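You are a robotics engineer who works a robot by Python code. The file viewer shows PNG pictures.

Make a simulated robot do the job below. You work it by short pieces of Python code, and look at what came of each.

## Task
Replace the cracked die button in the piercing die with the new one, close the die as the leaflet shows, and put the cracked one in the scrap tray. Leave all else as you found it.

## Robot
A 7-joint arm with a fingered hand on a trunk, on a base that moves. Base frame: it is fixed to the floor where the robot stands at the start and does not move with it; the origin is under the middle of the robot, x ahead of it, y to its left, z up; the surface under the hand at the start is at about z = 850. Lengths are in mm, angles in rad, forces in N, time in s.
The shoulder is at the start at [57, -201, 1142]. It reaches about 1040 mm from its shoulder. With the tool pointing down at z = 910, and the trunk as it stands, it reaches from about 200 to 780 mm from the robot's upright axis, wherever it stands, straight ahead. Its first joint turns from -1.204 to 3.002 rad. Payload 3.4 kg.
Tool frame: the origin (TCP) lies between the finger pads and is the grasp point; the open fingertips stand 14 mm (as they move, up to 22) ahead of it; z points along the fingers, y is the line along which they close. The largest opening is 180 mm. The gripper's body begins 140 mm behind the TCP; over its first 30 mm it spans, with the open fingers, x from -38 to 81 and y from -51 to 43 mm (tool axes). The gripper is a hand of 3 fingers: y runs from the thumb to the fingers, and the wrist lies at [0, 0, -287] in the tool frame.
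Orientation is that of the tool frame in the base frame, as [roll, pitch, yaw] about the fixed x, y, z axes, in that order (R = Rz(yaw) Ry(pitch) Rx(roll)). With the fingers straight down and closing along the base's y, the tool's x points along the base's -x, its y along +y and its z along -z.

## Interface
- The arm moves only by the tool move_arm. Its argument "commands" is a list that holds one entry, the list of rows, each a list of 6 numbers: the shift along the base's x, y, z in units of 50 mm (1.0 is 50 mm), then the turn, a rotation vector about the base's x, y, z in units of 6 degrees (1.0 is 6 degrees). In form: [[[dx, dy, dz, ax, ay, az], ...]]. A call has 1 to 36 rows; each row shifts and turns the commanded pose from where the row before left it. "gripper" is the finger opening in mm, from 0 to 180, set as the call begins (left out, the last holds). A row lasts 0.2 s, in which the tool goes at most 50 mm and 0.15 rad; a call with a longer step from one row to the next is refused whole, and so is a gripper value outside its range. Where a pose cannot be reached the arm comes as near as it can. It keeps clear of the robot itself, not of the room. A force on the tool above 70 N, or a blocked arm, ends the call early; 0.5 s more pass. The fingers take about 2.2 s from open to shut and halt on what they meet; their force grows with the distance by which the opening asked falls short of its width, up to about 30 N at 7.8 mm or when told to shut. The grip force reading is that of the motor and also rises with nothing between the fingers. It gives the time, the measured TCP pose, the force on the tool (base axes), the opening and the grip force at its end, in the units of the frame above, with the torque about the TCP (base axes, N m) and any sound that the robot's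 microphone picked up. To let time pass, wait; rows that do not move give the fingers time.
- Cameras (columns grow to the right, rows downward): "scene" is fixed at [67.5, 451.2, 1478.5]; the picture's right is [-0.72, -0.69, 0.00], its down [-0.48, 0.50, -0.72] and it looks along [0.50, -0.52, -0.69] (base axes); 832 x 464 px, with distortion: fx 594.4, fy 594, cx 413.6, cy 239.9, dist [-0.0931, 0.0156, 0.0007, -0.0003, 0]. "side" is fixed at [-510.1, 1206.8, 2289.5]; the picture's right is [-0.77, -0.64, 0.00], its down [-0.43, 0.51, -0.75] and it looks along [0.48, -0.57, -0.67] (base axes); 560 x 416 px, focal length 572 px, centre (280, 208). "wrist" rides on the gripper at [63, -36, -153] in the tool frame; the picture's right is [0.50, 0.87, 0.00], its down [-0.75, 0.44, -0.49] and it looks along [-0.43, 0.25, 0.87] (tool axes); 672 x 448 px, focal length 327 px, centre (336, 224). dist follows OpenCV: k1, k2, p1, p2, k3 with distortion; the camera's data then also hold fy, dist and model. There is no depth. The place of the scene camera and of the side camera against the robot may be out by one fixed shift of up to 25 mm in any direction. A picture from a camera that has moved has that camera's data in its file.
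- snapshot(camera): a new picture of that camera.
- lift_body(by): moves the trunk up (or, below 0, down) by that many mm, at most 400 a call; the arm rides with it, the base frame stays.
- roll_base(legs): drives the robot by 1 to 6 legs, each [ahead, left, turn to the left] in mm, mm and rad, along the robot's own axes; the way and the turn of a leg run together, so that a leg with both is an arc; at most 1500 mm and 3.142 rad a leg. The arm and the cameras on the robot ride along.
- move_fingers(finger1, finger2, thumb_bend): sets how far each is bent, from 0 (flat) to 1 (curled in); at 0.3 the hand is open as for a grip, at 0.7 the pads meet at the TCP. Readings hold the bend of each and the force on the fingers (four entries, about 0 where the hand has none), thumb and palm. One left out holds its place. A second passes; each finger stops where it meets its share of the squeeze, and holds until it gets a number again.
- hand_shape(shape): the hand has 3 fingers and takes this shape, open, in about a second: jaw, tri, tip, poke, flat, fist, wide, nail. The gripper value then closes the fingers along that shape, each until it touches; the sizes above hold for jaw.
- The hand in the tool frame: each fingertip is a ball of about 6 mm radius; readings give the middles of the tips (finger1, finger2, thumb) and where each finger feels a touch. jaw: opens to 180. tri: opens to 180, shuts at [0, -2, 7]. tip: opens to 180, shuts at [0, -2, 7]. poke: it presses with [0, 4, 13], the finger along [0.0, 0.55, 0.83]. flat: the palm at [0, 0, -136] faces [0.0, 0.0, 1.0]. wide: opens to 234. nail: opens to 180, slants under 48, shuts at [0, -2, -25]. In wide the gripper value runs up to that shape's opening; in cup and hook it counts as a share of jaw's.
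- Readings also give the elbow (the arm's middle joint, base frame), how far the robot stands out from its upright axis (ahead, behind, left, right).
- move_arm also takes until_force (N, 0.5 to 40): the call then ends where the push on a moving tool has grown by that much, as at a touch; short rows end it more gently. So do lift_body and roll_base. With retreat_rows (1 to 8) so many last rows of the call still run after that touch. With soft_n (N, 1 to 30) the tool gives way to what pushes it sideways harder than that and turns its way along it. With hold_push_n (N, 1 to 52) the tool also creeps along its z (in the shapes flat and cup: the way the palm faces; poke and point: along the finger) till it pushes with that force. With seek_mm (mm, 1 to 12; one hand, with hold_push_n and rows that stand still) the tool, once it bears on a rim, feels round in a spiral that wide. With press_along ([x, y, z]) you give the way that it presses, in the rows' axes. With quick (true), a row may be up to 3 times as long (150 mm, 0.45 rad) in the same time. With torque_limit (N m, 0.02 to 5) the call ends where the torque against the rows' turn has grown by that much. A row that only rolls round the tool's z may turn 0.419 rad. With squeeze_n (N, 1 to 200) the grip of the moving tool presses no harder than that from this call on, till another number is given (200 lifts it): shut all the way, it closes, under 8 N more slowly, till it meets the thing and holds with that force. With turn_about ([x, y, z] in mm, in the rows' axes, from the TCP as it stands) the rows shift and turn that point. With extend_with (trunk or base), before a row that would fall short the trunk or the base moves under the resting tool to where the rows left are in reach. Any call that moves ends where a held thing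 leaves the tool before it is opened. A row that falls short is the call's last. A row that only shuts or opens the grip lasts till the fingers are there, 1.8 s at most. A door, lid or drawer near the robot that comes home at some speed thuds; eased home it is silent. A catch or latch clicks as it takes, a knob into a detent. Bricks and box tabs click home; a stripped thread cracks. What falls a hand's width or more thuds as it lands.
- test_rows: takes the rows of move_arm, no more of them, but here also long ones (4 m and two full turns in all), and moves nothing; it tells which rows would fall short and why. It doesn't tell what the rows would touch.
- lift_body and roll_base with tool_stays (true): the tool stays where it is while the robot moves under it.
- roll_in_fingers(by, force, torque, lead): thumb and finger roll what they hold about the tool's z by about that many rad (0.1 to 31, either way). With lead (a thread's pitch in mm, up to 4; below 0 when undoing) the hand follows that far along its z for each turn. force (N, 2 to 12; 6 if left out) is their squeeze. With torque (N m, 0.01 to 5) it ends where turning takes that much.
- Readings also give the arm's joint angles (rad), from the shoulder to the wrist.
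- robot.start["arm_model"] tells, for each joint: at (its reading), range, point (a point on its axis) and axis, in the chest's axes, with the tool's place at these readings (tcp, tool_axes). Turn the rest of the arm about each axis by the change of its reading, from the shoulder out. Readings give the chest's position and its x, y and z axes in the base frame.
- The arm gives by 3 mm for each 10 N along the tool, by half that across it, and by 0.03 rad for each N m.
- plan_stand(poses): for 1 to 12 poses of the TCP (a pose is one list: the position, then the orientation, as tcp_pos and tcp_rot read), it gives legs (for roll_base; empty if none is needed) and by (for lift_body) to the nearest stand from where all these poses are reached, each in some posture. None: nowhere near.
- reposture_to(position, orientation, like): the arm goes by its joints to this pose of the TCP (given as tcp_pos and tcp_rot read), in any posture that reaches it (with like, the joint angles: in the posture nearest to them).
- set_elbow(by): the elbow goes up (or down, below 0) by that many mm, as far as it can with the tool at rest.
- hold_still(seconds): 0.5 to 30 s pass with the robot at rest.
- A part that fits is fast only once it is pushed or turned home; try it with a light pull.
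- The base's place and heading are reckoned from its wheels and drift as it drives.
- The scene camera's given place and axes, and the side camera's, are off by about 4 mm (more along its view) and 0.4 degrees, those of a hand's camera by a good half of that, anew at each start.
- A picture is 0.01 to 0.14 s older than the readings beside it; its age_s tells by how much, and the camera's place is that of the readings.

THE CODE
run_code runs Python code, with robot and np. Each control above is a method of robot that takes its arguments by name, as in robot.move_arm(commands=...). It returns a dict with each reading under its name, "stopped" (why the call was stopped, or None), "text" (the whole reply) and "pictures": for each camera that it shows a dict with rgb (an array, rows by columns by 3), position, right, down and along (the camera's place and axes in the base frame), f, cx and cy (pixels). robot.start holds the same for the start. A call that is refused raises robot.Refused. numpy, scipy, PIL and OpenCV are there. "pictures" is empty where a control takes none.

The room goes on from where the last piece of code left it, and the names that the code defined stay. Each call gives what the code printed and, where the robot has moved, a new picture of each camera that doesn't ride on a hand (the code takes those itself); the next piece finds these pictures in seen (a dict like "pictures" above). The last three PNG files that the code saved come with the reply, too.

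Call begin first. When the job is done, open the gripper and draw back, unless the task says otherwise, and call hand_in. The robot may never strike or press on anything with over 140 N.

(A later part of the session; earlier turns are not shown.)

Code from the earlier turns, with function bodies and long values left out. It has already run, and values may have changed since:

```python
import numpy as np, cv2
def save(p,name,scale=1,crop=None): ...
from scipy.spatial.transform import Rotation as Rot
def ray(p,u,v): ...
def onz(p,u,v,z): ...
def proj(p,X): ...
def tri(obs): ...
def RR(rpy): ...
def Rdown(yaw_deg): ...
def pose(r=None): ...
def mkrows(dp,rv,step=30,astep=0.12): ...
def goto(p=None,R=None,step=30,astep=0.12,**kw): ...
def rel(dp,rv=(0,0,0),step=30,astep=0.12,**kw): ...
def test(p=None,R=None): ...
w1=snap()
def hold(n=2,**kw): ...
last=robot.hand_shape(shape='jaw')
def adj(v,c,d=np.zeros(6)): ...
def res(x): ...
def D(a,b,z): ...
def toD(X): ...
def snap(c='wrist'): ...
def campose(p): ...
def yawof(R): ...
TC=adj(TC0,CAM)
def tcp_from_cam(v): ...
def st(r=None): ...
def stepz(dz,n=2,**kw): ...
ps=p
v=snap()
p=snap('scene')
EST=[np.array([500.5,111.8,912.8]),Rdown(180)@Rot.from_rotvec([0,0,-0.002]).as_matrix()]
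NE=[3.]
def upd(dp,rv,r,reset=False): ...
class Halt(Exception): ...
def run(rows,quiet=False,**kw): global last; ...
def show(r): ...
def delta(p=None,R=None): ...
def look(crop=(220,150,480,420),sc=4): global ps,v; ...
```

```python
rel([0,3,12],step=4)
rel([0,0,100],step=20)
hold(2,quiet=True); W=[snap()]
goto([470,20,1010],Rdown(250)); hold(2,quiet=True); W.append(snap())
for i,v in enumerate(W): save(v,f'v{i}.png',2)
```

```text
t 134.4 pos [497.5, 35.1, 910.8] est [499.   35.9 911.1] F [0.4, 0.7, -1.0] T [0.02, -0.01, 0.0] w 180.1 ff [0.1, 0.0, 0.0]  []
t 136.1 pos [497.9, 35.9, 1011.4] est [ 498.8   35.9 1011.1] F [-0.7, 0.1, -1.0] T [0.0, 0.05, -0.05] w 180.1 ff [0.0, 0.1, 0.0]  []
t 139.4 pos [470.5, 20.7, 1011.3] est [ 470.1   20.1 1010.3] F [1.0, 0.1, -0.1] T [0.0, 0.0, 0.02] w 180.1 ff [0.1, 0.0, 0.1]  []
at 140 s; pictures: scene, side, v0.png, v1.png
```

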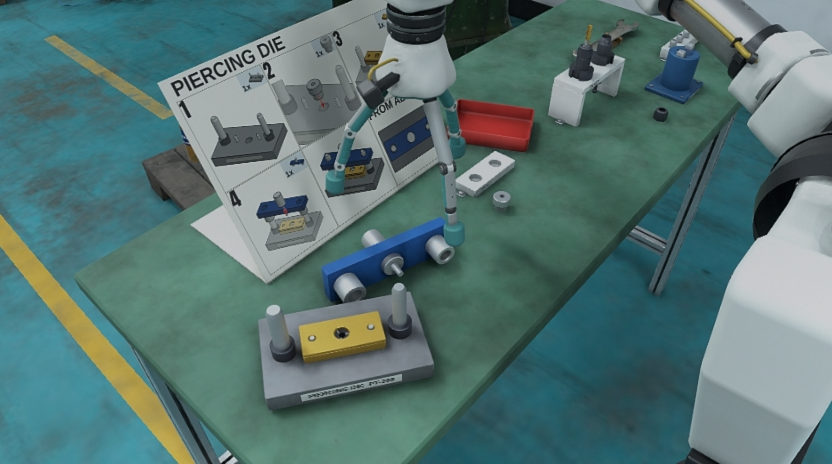

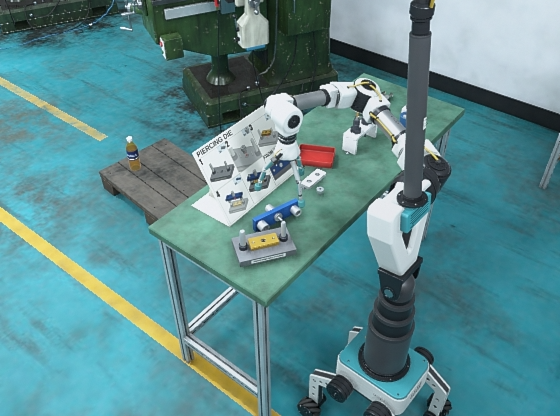

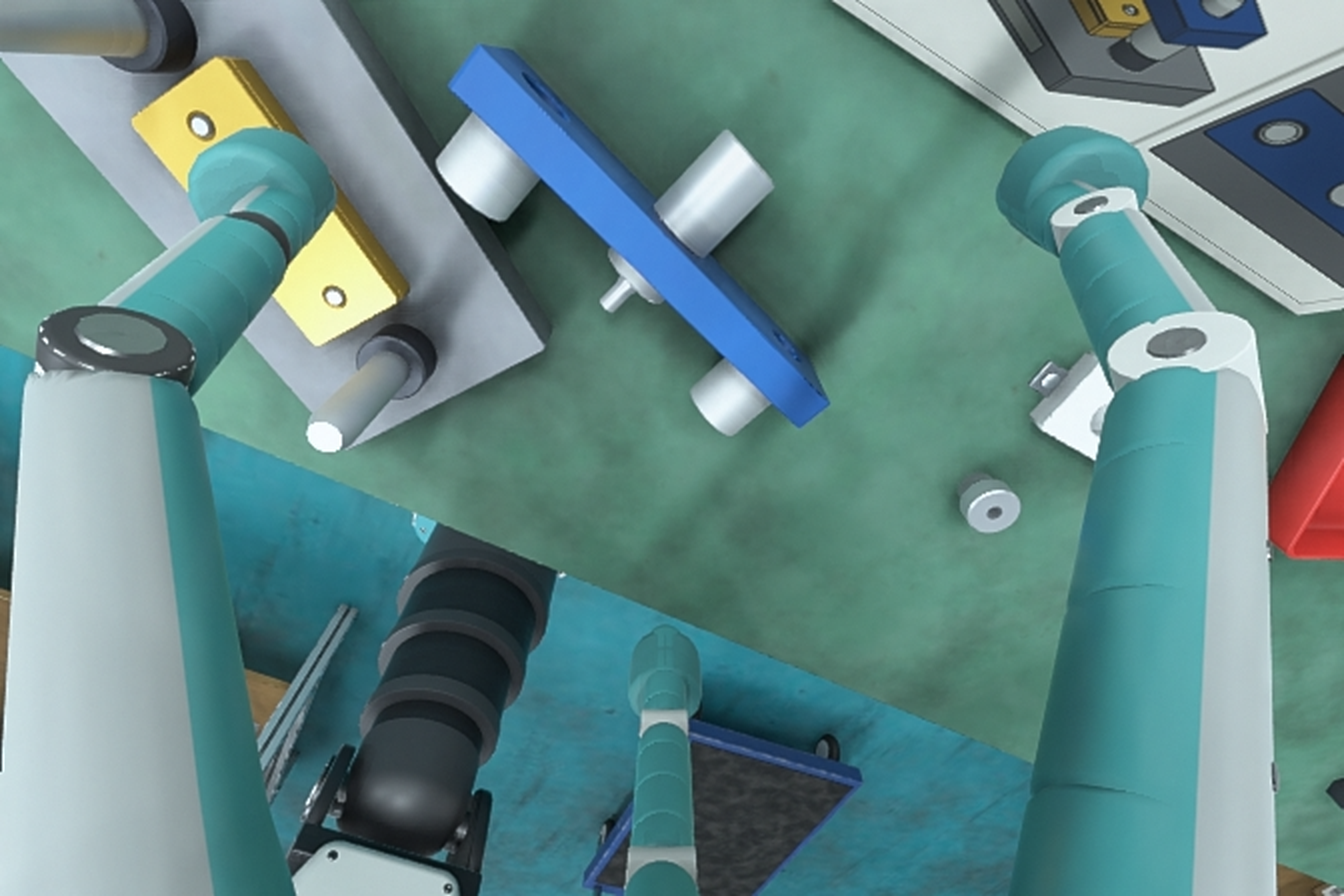

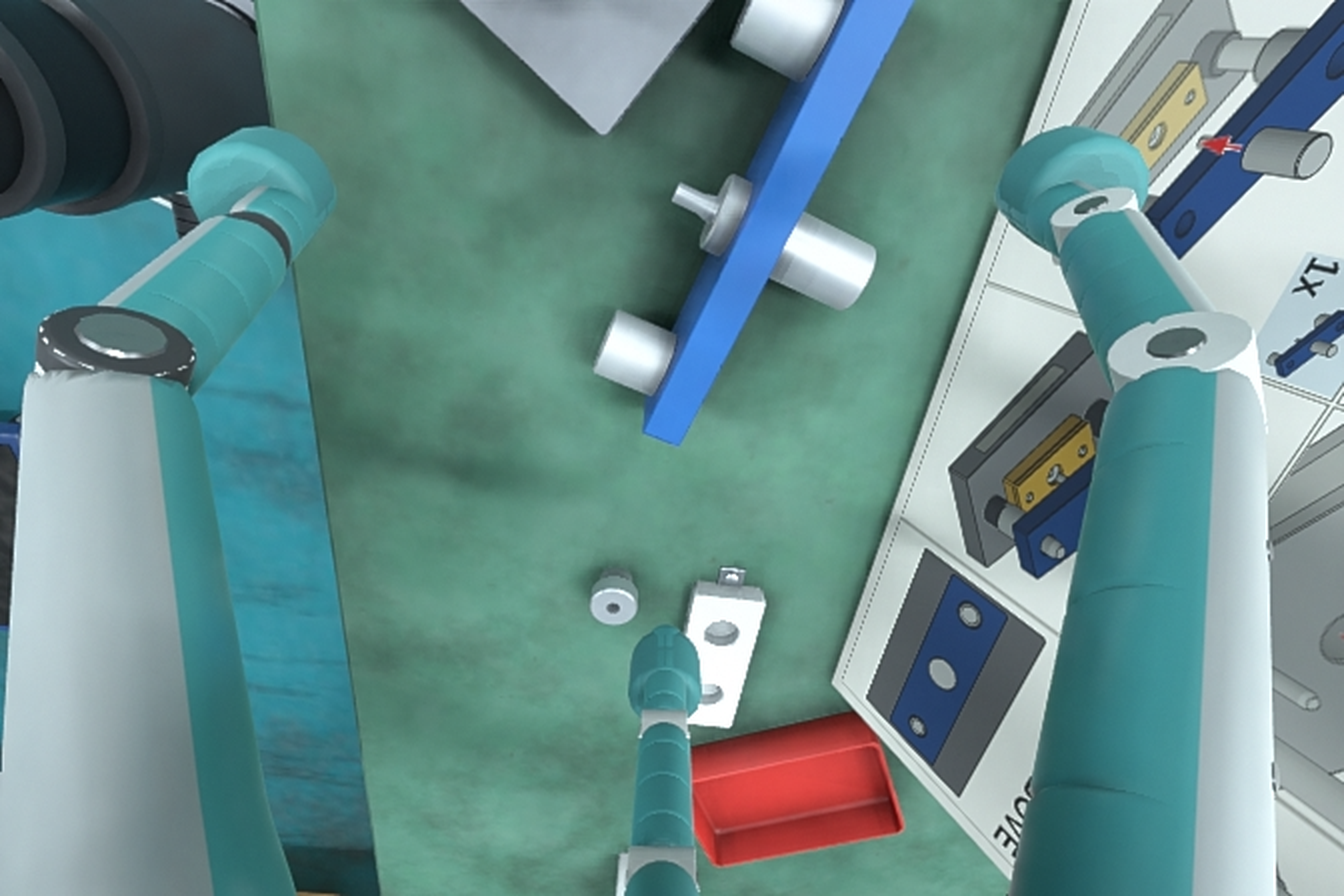

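```python
RhU,e1=tri([(W[0],799/2,428/2),(W[1],643/2,433/2)]); RhT,e2=tri([(W[0],829/2,404/2),(W[1],679/2,446/2)])
print(RhU,RhT,e1,e2)
pts=[onz(W[0],u/2,v_/2,904.3) for u,v_ in [(448,86),(479,44),(799,428),(829,404)]]
for q in pts: print(q)
print(onz(W[1],643/2,433/2,904.3),onz(W[1],679/2,446/2,904.3))
Tc=np.mean(pts,0); X=(pts[0]+pts[1]-pts[2]-pts[3]); print(np.linalg.norm(X)/2); X/=np.linalg.norm(X); ang=np.degrees(np.arctan2(X[1],X[0])); print(Tc,ang)
Zs=np.array([X[1],-X[0],0])
print('button',tri([(W[0],991/2,509/2),(W[1],613/2,606/2),(w1,(1344-838)/2,(896-633)/2)]))
g=Tc+42*X+6*Zs
goto([g[0],g[1],960],Rdown(180+ang),gripper=42)
goto([g[0],g[1],925],step=10); hold(2)
look((260,150,520,420))
```

```text
[469.95 -49.6  901.8 ] [486.92 -53.01 903.21] [0.3, 0.3] [0.6, 0.6]
[518.66 134.94 904.3 ]
[535.72 130.32 904.3 ]
[470.71 -48.79 904.3 ]
[487.05 -53.17 904.3 ]
[469.91 -47.94 904.3 ] [486.89 -51.73 904.3 ]
189.86358933556713
[503.03  40.83 904.3 ] 75.25970311251186
button (array([ 470.48, -184.1 ,  869.03]), [0.2, 0.1, 0.3])
t 141.3 pos [518.5, 77.3, 959.4] est [519.3  79.4 959.9] F [-0.1, -0.4, 0.7] T [0.03, -0.02, 0.02] w 88.3 ff [0.0, 0.0, 0.0]  []
t 142.9 pos [519.8, 79.2, 924.1] est [519.6  79.8 924.8] F [0.6, 0.1, -0.9] T [0.01, 0.01, -0.02] w 42.3 ff [0.0, 0.0, 0.1]  []
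t 143.4 pos [519.9, 79.2, 923.8] est [519.6  79.8 924.8] F [-0.05, -0.02, 0.11] T [-0.01, 0.0, -0.01] w 42.3 ff [0.0, 0.0, 0.0]  []
at 143 s; pictures: scene, side, w0.png, s.png
```

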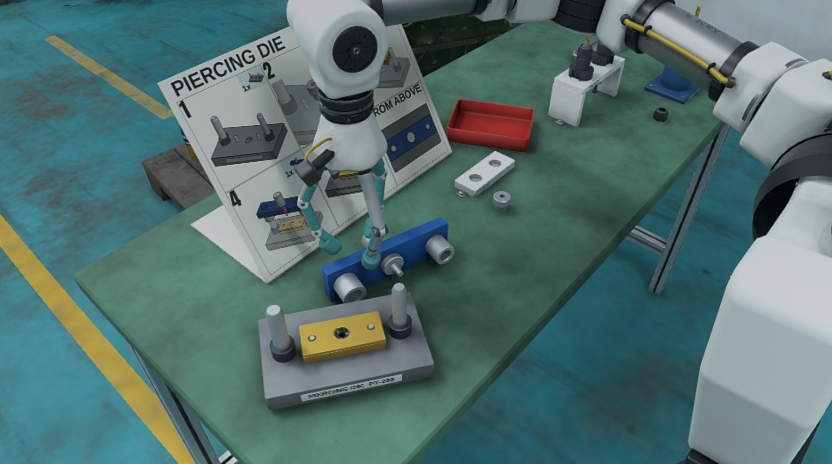

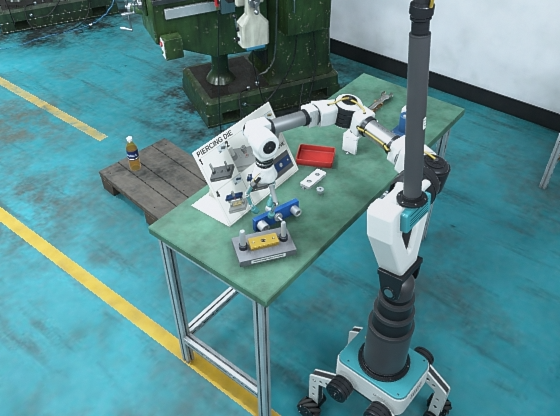

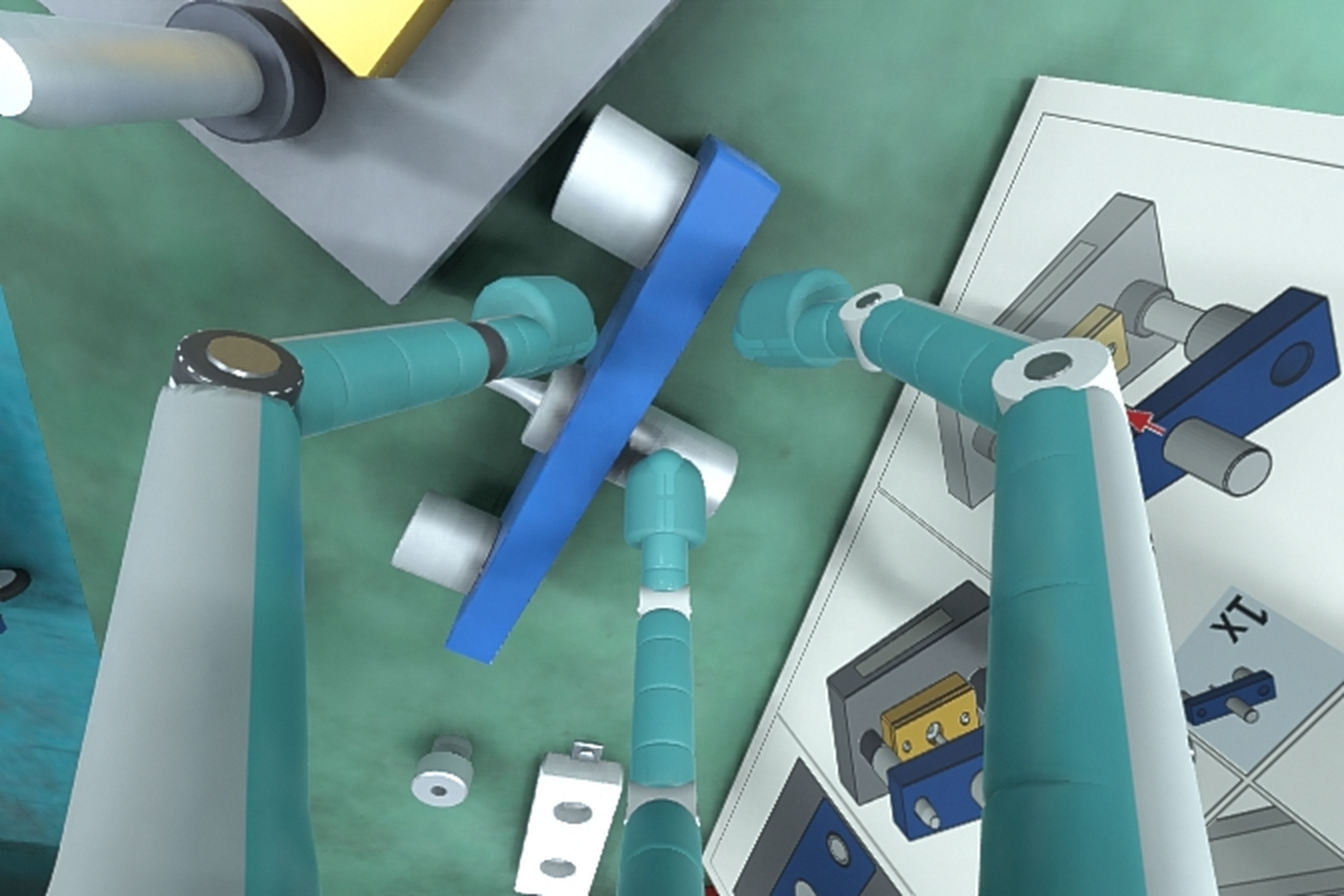

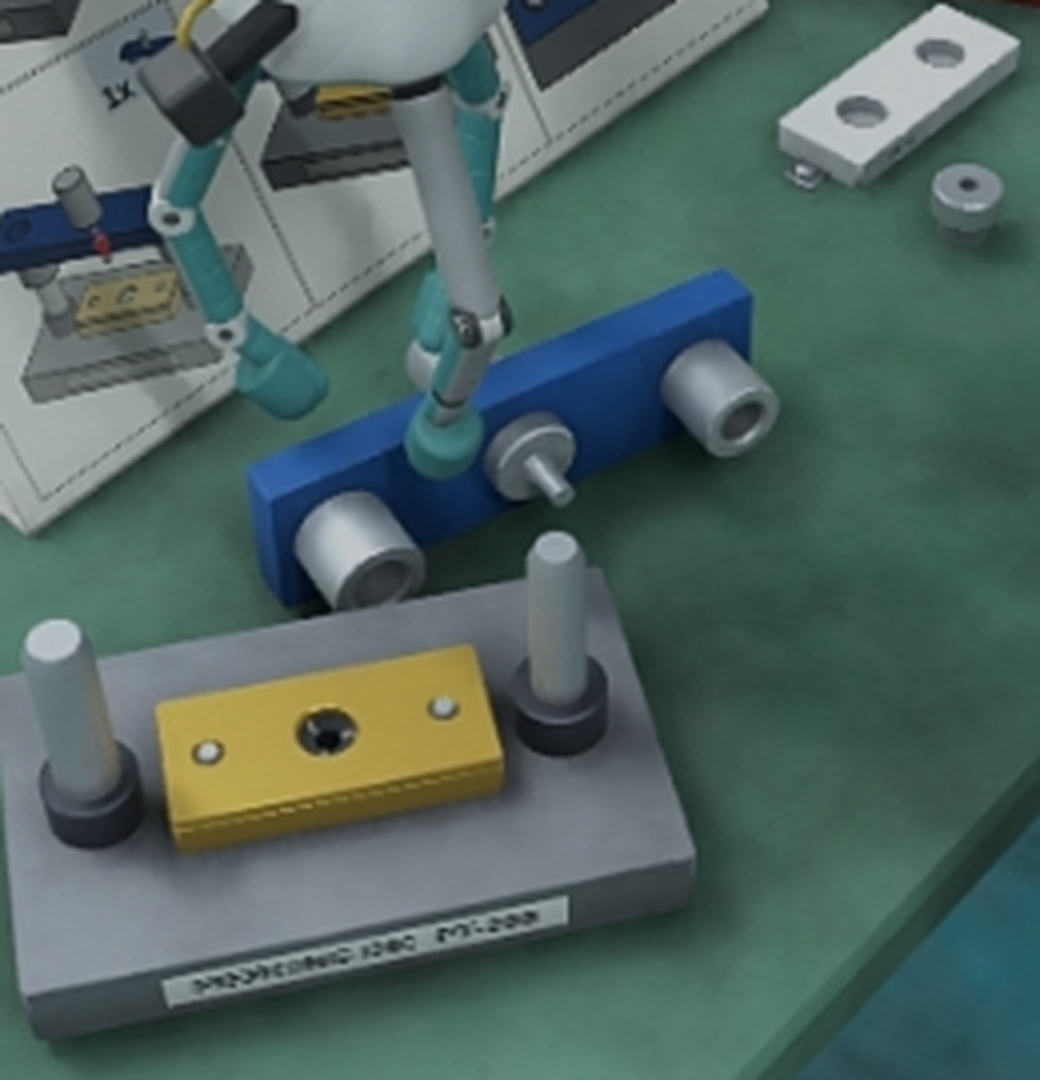

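```python
for u,v_ in [(710,134),(780,188),(445,647),(490,664)]: print(onz(TC,u/2,v_/2,21.3))
r=rel([0,0,898-EST[0][2]],step=3,until_force=3)
def gs(g,**kw):
    hold(1,gripper=g,quiet=True,**kw); hold(3,quiet=True)
    print(g,'w',last['gripper_width'],'gf',last['grip_force'],'ff',[last['finger forces'][i] for i in (0,1,4)],'F',last['mean force'],last['fingertips'],last.get('touch'))
if not r['stopped']:
    for g in [35,31,27.5,24]:
        gs(g)
look((260,150,520,420))
```

```text
[ 57.24 -19.94  21.3 ]
[55.57  1.59 21.3 ]
[-137.29  -15.17   21.3 ]
[-137.24    2.57   21.3 ]
t 146.1 pos [519.2, 78.9, 899.0] est [519.5  79.6 898.2] F [0.8, 0.9, 1.8] T [-0.06, -0.01, -0.01] w 41.8 ff [0.0, 1.7, 0.0]  []
35 w 35.7 gf 0.1 ff [0.0, 0.1, 0.1] F [-0.28, 0.1, 0.17] [[21.4, 12.4, 7.2], [-20.8, 12.3, 6.8], [0.4, -24.1, 6.7]] None
31 w 30.7 gf 0.1 ff [0.0, 0.1, 0.2] F [-0.12, -0.01, -0.05] [[18.8, 11.0, 6.6], [-19.4, 10.7, 7.3], [-0.5, -22.2, 8.3]] [None, None, [-0.1, -16.3, 7.9]]
27.5 w 29.0 gf 4.5 ff [1.1, 1.0, 3.4] F [-0.73, 0.34, -0.27] [[15.1, 7.6, 6.0], [-14.4, 7.4, 5.8], [0.2, -20.2, 7.7]] [[14.6, 2.6, 6.8], [-14.4, 2.6, 5.8], [0.1, -14.5, 7.4]]
24 w 24.3 gf 3.0 ff [3.3, 3.7, 7.7] F [-0.89, 0.09, 0.5] [[8.3, 6.6, 4.6], [-8.6, 6.9, 5.5], [0.1, -18.8, 7.1]] [[9.0, 2.8, 5.1], [-9.9, 3.8, 5.7], [-0.3, -14.8, 7.9]]
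at 154 s; pictures: scene, side, w0.png, s.png
```

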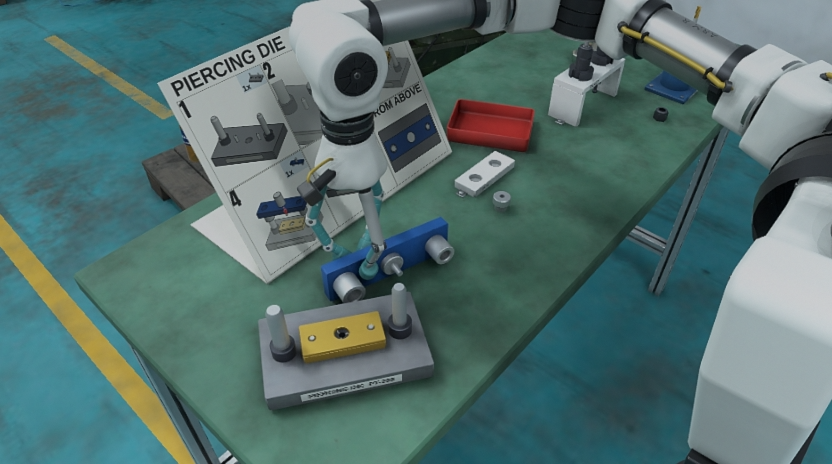

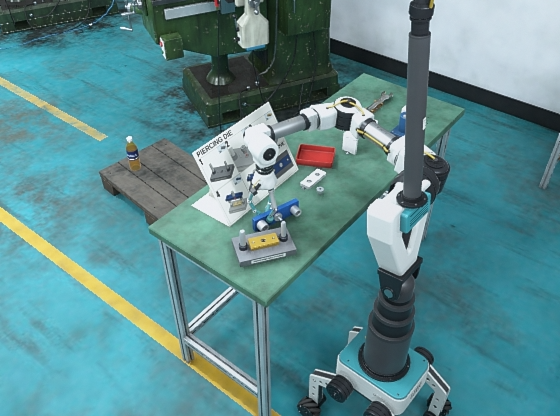

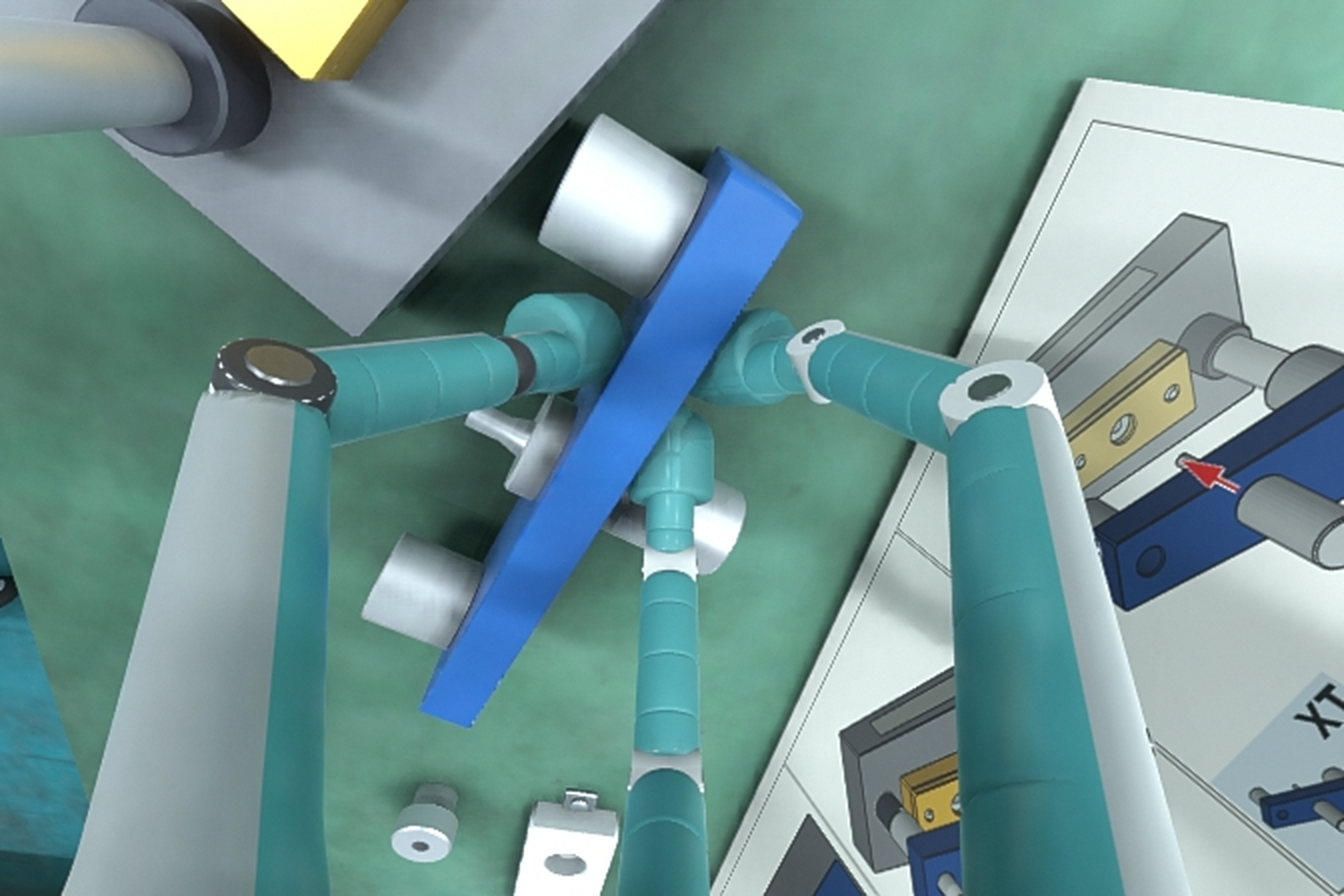

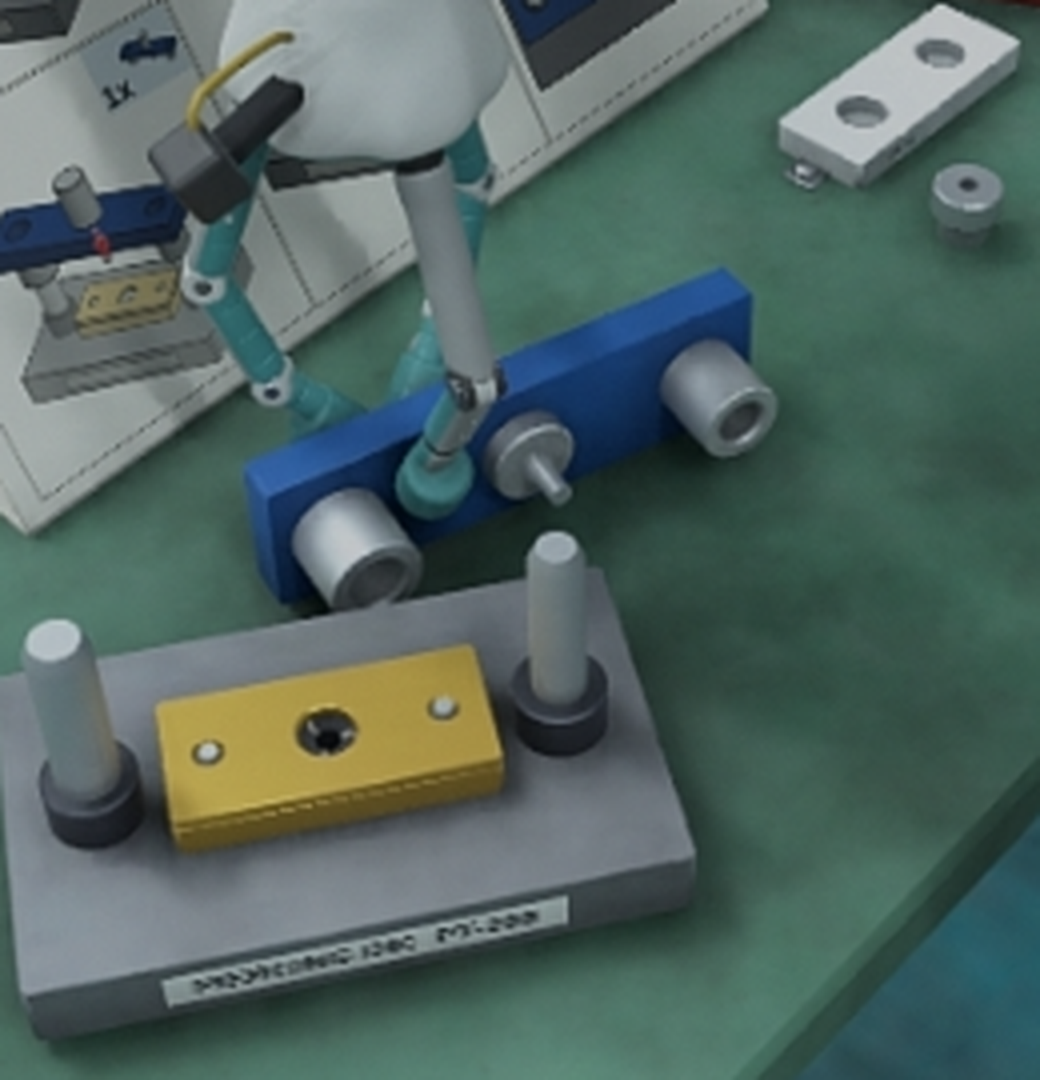

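```python
gs(20)
def arc(pole,axis,deg,n,extra=np.zeros(3),**kw):
    pole=np.array(pole,float); axis=np.array(axis,float); axis/=np.linalg.norm(axis)
    rv=axis*np.radians(deg)/n; Rr=Rot.from_rotvec(rv); p=EST[0].copy(); rows=[]
    for i in range(n):
        q=pole+Rr.apply(p-pole); rows.append(np.r_[(q-p+np.array(extra)/n)/50,rv/np.radians(6)]); p=q
    return run(rows,**kw)
arc([412.4,36.5,0],[0,0,1],-25,14,until_force=12)
hold(3); print(last['fingertips'],last.get('touch'))
look((260,150,520,420))
```

```text
20 w 23.1 gf 12.3 ff [7.2, 7.4, 12.8] F [-1.03, 0.36, -0.16] [[5.2, 6.1, 3.6], [-4.5, 6.9, 3.5], [-1.1, -19.3, 6.3]] [[4.1, 3.6, 4.6], [-4.2, 3.9, 3.6], [-0.3, -15.1, 6.0]]
t 159.3 pos [527.4, 30.9, 897.6] est [527.6  30.4 898.1] F [1.5, 0.6, -0.6] T [0.01, 0.06, 0.08] w 23.1 ff [6.0, 10.6, 13.5]  []
t 161.1 pos [526.9, 30.5, 897.7] est [527.6  30.4 898.1] F [1.26, 0.58, 0.04] T [-0.03, 0.04, 0.1] w 23.1 ff [6.3, 11.8, 14.4]  []
[[6.8, 5.4, 3.5], [-3.7, 6.3, 4.6], [-0.4, -19.8, 6.8]] [[4.4, 1.8, 4.9], [-3.2, 2.5, 4.9], [-0.6, -15.9, 6.5]]
at 161 s; pictures: scene, side, w0.png, s.png
```

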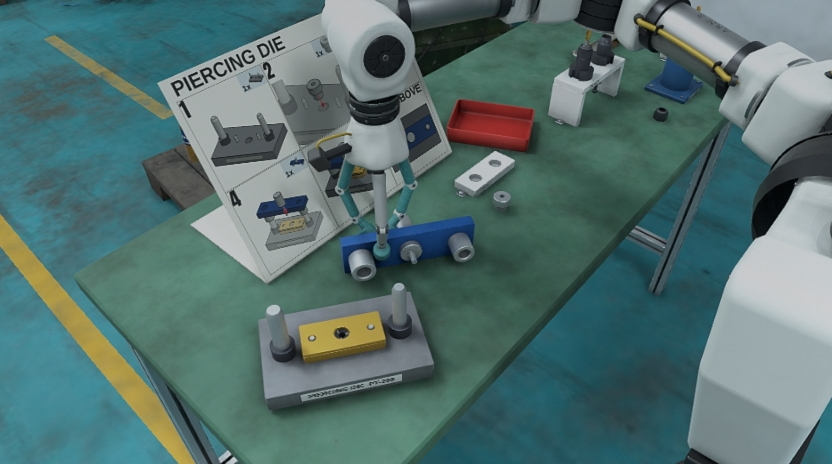

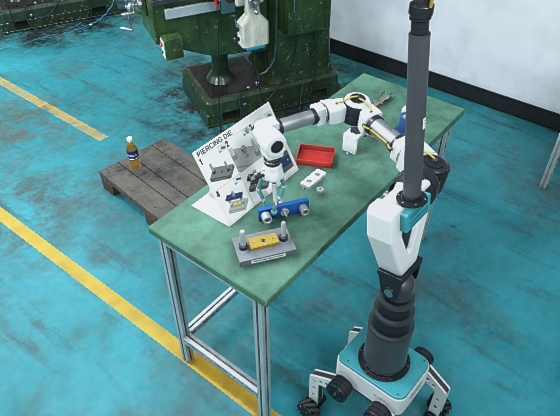

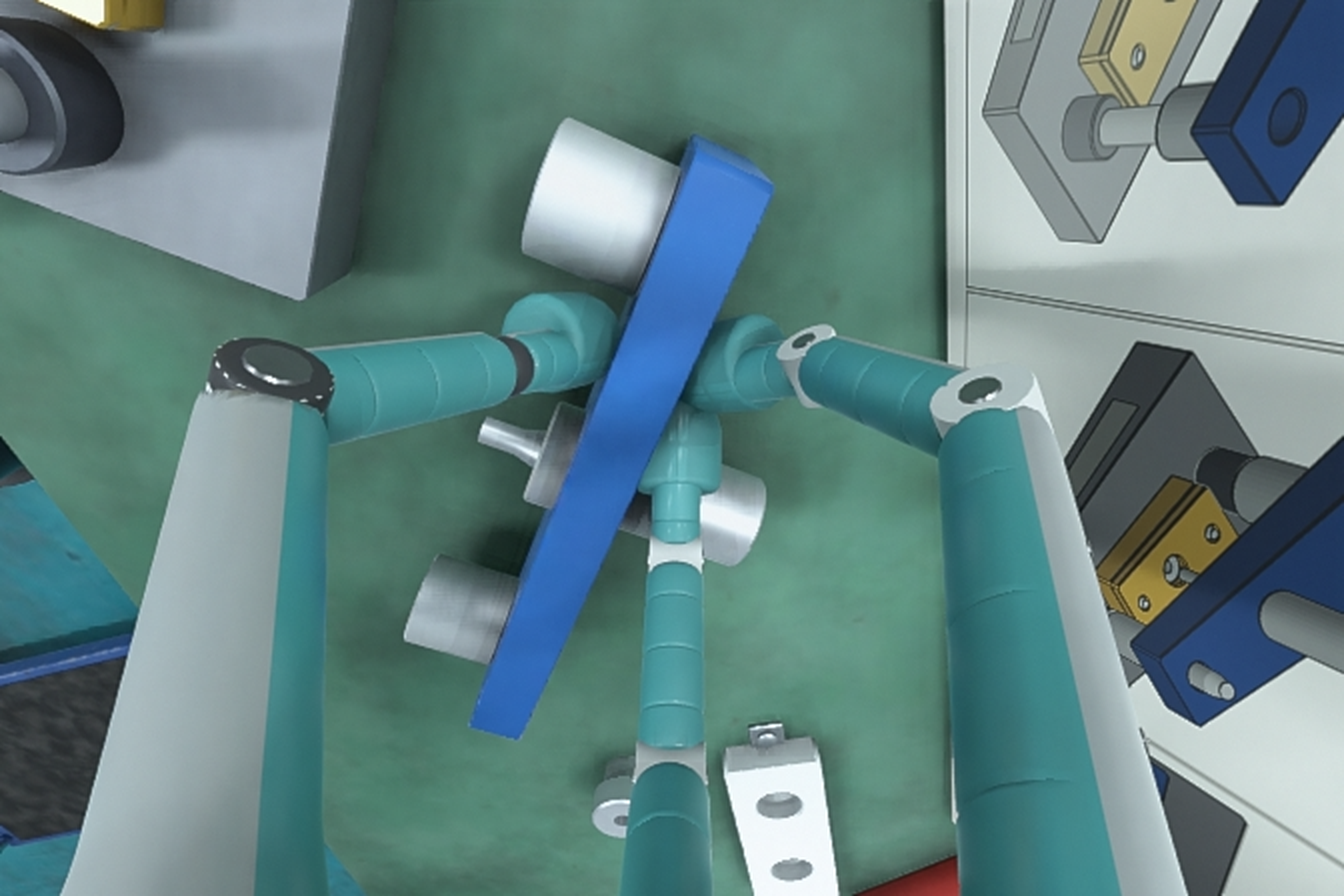

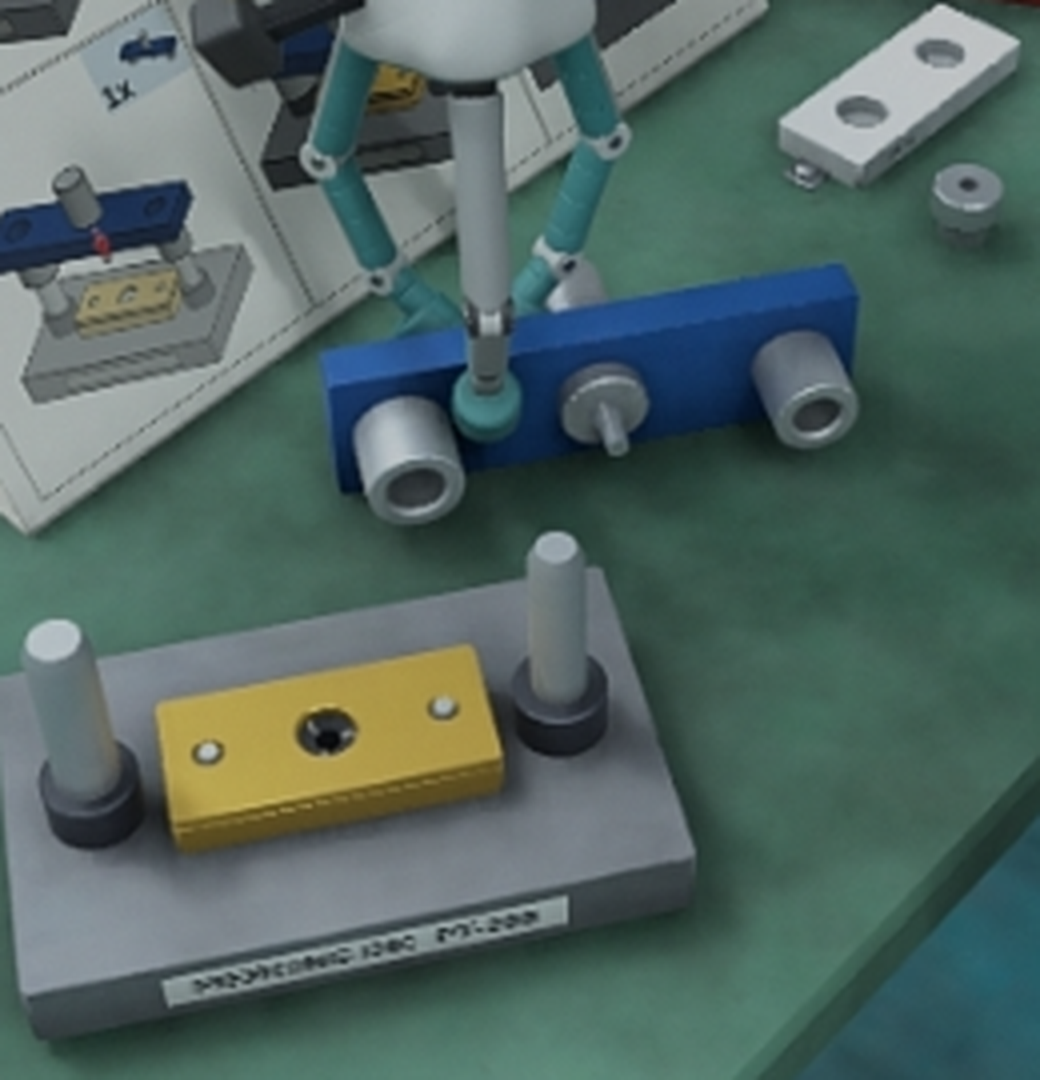

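```python
arc([412.4,36.5,0],[0,0,1],-25,14,until_force=12)
arc([412.4,36.5,0],[0,0,1],-25,14,until_force=12)
rel([0,0,0],[0,0,-0.12],astep=0.02)
hold(3); print(last['fingertips'],last.get('touch'))
look((300,130,560,400))
```

```text
t 164.3 pos [515.0, -18.2, 896.5] est [514.4 -17.8 897.8] F [2.3, -0.9, 0.1] T [-0.02, 0.03, 0.12] w 23.9 ff [9.2, 15.1, 18.3]  []
t 167.8 pos [484.4, -56.7, 897.3] est [482.4 -56.  897.7] F [2.3, 0.5, 0.0] T [0.03, -0.02, 0.12] w 23.4 ff [7.9, 13.6, 17.6]  []
t 169.4 pos [483.9, -56.2, 897.5] est [482.7 -56.  897.6] F [-0.2, -0.4, -0.3] T [0.03, 0.01, 0.17] w 23.1 ff [7.9, 14.7, 17.8]  []
t 170.5 pos [482.4, -56.1, 897.2] est [482.7 -56.  897.6] F [-0.51, -0.88, 0.14] T [0.03, 0.01, 0.14] w 23.1 ff [8.0, 14.3, 17.5]  []
[[5.2, 4.8, 3.6], [-3.4, 5.4, 4.1], [0.0, -20.4, 6.8]] [[4.2, 1.7, 3.9], [-3.4, 3.3, 5.7], [1.0, -17.4, 6.6]]
at 171 s; pictures: scene, side, w0.png, s.png
```

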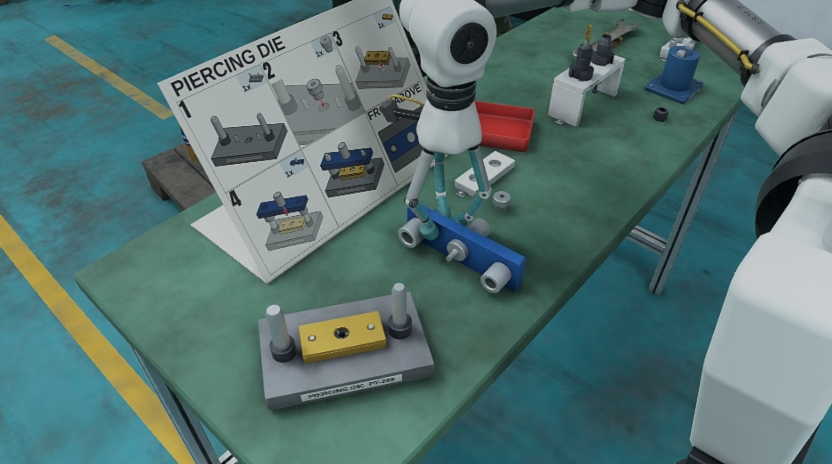

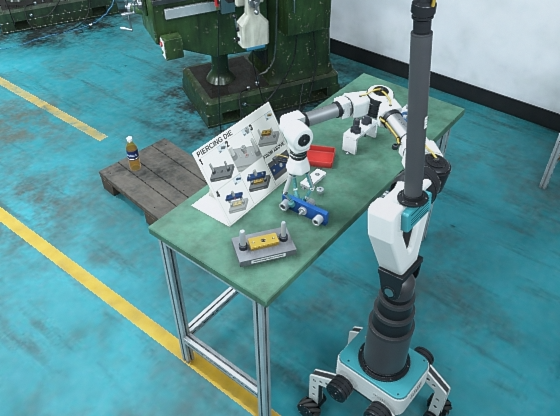

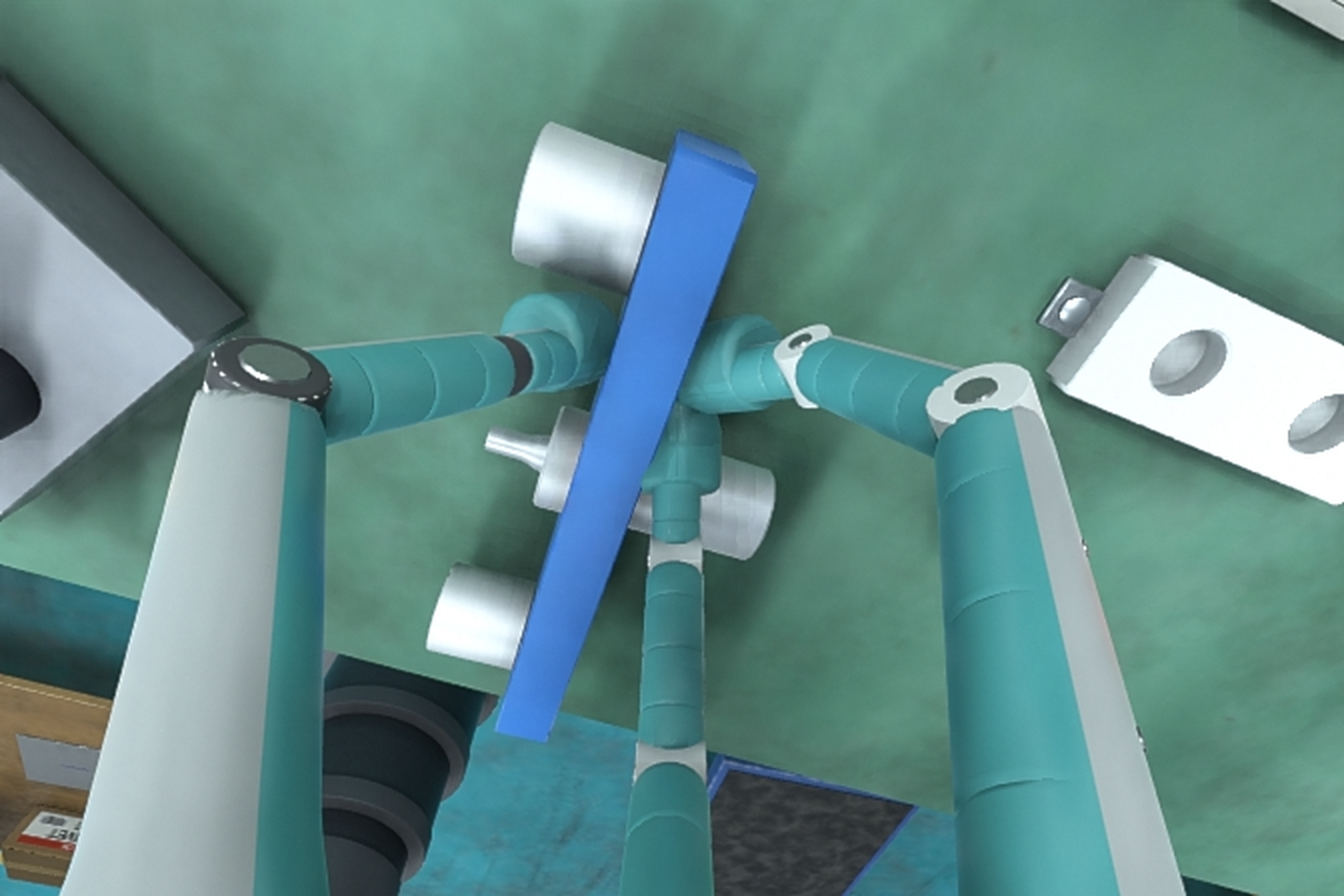

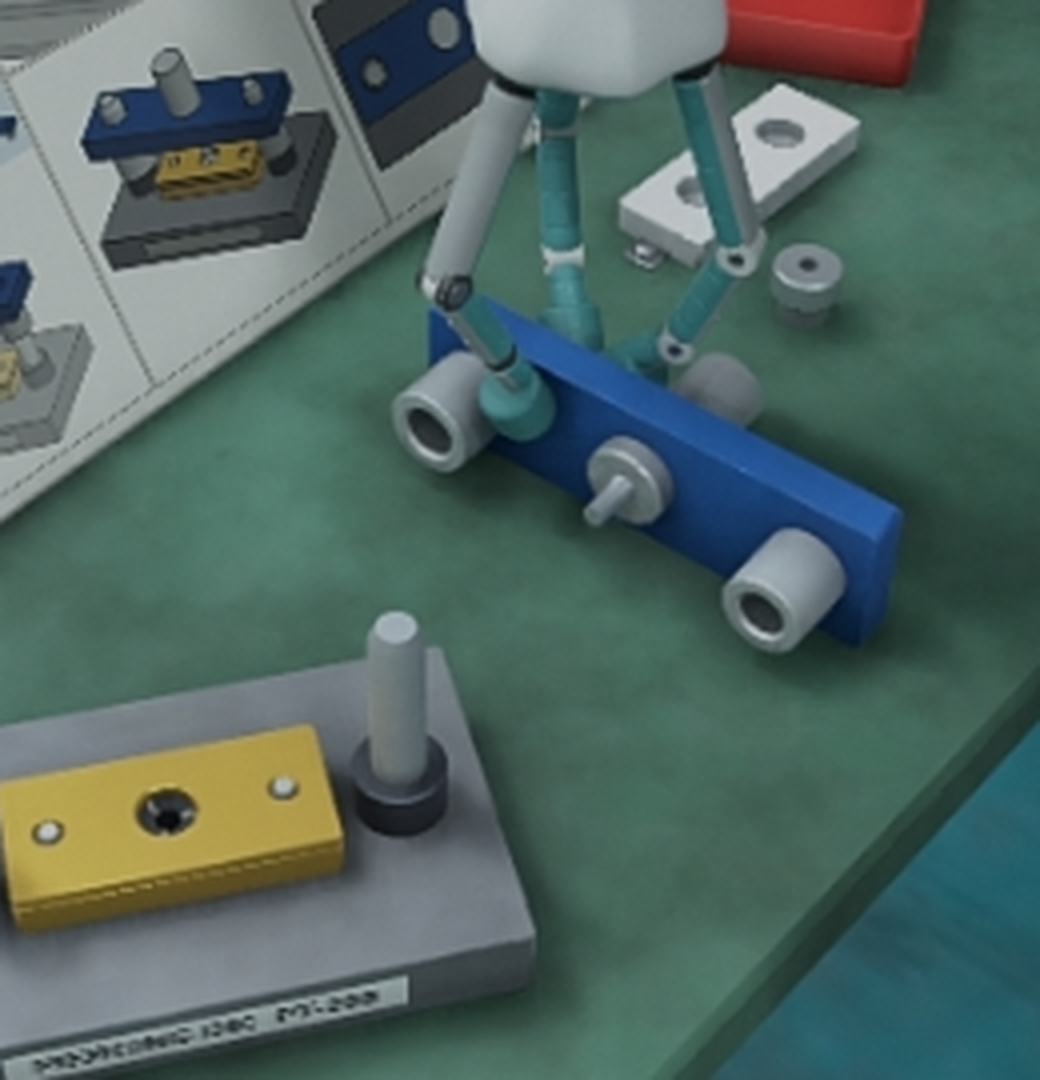

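```python
pts=[onz(v,u/2,v_/2,903.8) for u,v_ in [(679,131),(757,176),(495,732),(547,742)]]
for q in pts: print(q)
Tc=np.mean(pts,0); X=(pts[0]+pts[1]-pts[2]-pts[3]); print(np.linalg.norm(X)/2); X/=np.linalg.norm(X); ang=np.degrees(np.arctan2(X[1],X[0])); print(Tc,ang)
Zs=np.array([X[1],-X[0],0])
rel([0,0,0],[0,0,np.radians(180+ang-yawof(EST[1])%360)*0.7],astep=0.03)
pole=Tc-9*Zs; pole[2]=850.3
arc(pole,-X,22,14,until_force=10)
hold(3); print(last['fingertips'],last.get('touch'))
gs(42)
look((300,130,560,400))
```

```text
[540.56 -35.06 903.8 ]
[539.28 -53.28 903.8 ]
[347.36 -51.66 903.8 ]
[349.47 -69.46 903.8 ]
192.2050663134123
[444.17 -52.37 903.8 ] 4.89173396381862
t 172.0 pos [482.0, -56.2, 897.2] est [482.6 -56.1 897.5] F [1.8, -0.5, 0.8] T [0.0, 0.0, 0.03] w 23.5 ff [8.1, 11.2, 15.7]  []
t 175.4 pos [480.4, -38.1, 900.3] est [480.8 -37.4 900.1] F [-1.9, -1.2, -0.1] T [0.09, 0.05, 0.07] w 23.2 ff [10.3, 10.7, 16.9]  []
t 176.2 pos [480.4, -37.9, 900.4] est [480.8 -37.4 900.1] F [-1.75, -1.88, -0.18] T [0.06, 0.05, 0.01] w 23.3 ff [9.2, 9.9, 15.4]  []
[[4.2, 5.2, 4.2], [-5.4, 5.7, 3.4], [0.0, -20.5, 6.4]] [[2.6, 2.6, 4.0], [-7.0, 0.9, 4.7], [0.5, -16.1, 6.0]]
42 w 41.8 gf 0.0 ff [0.1, 0.5, 0.0] F [0.02, -0.13, 0.22] [[23.1, 14.7, 6.9], [-23.7, 13.9, 7.2], [-0.6, -26.9, 7.9]] [None, [-24.3, 8.1, 7.1], None]
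at 179 s; pictures: scene, side, w0.png, s.png
```

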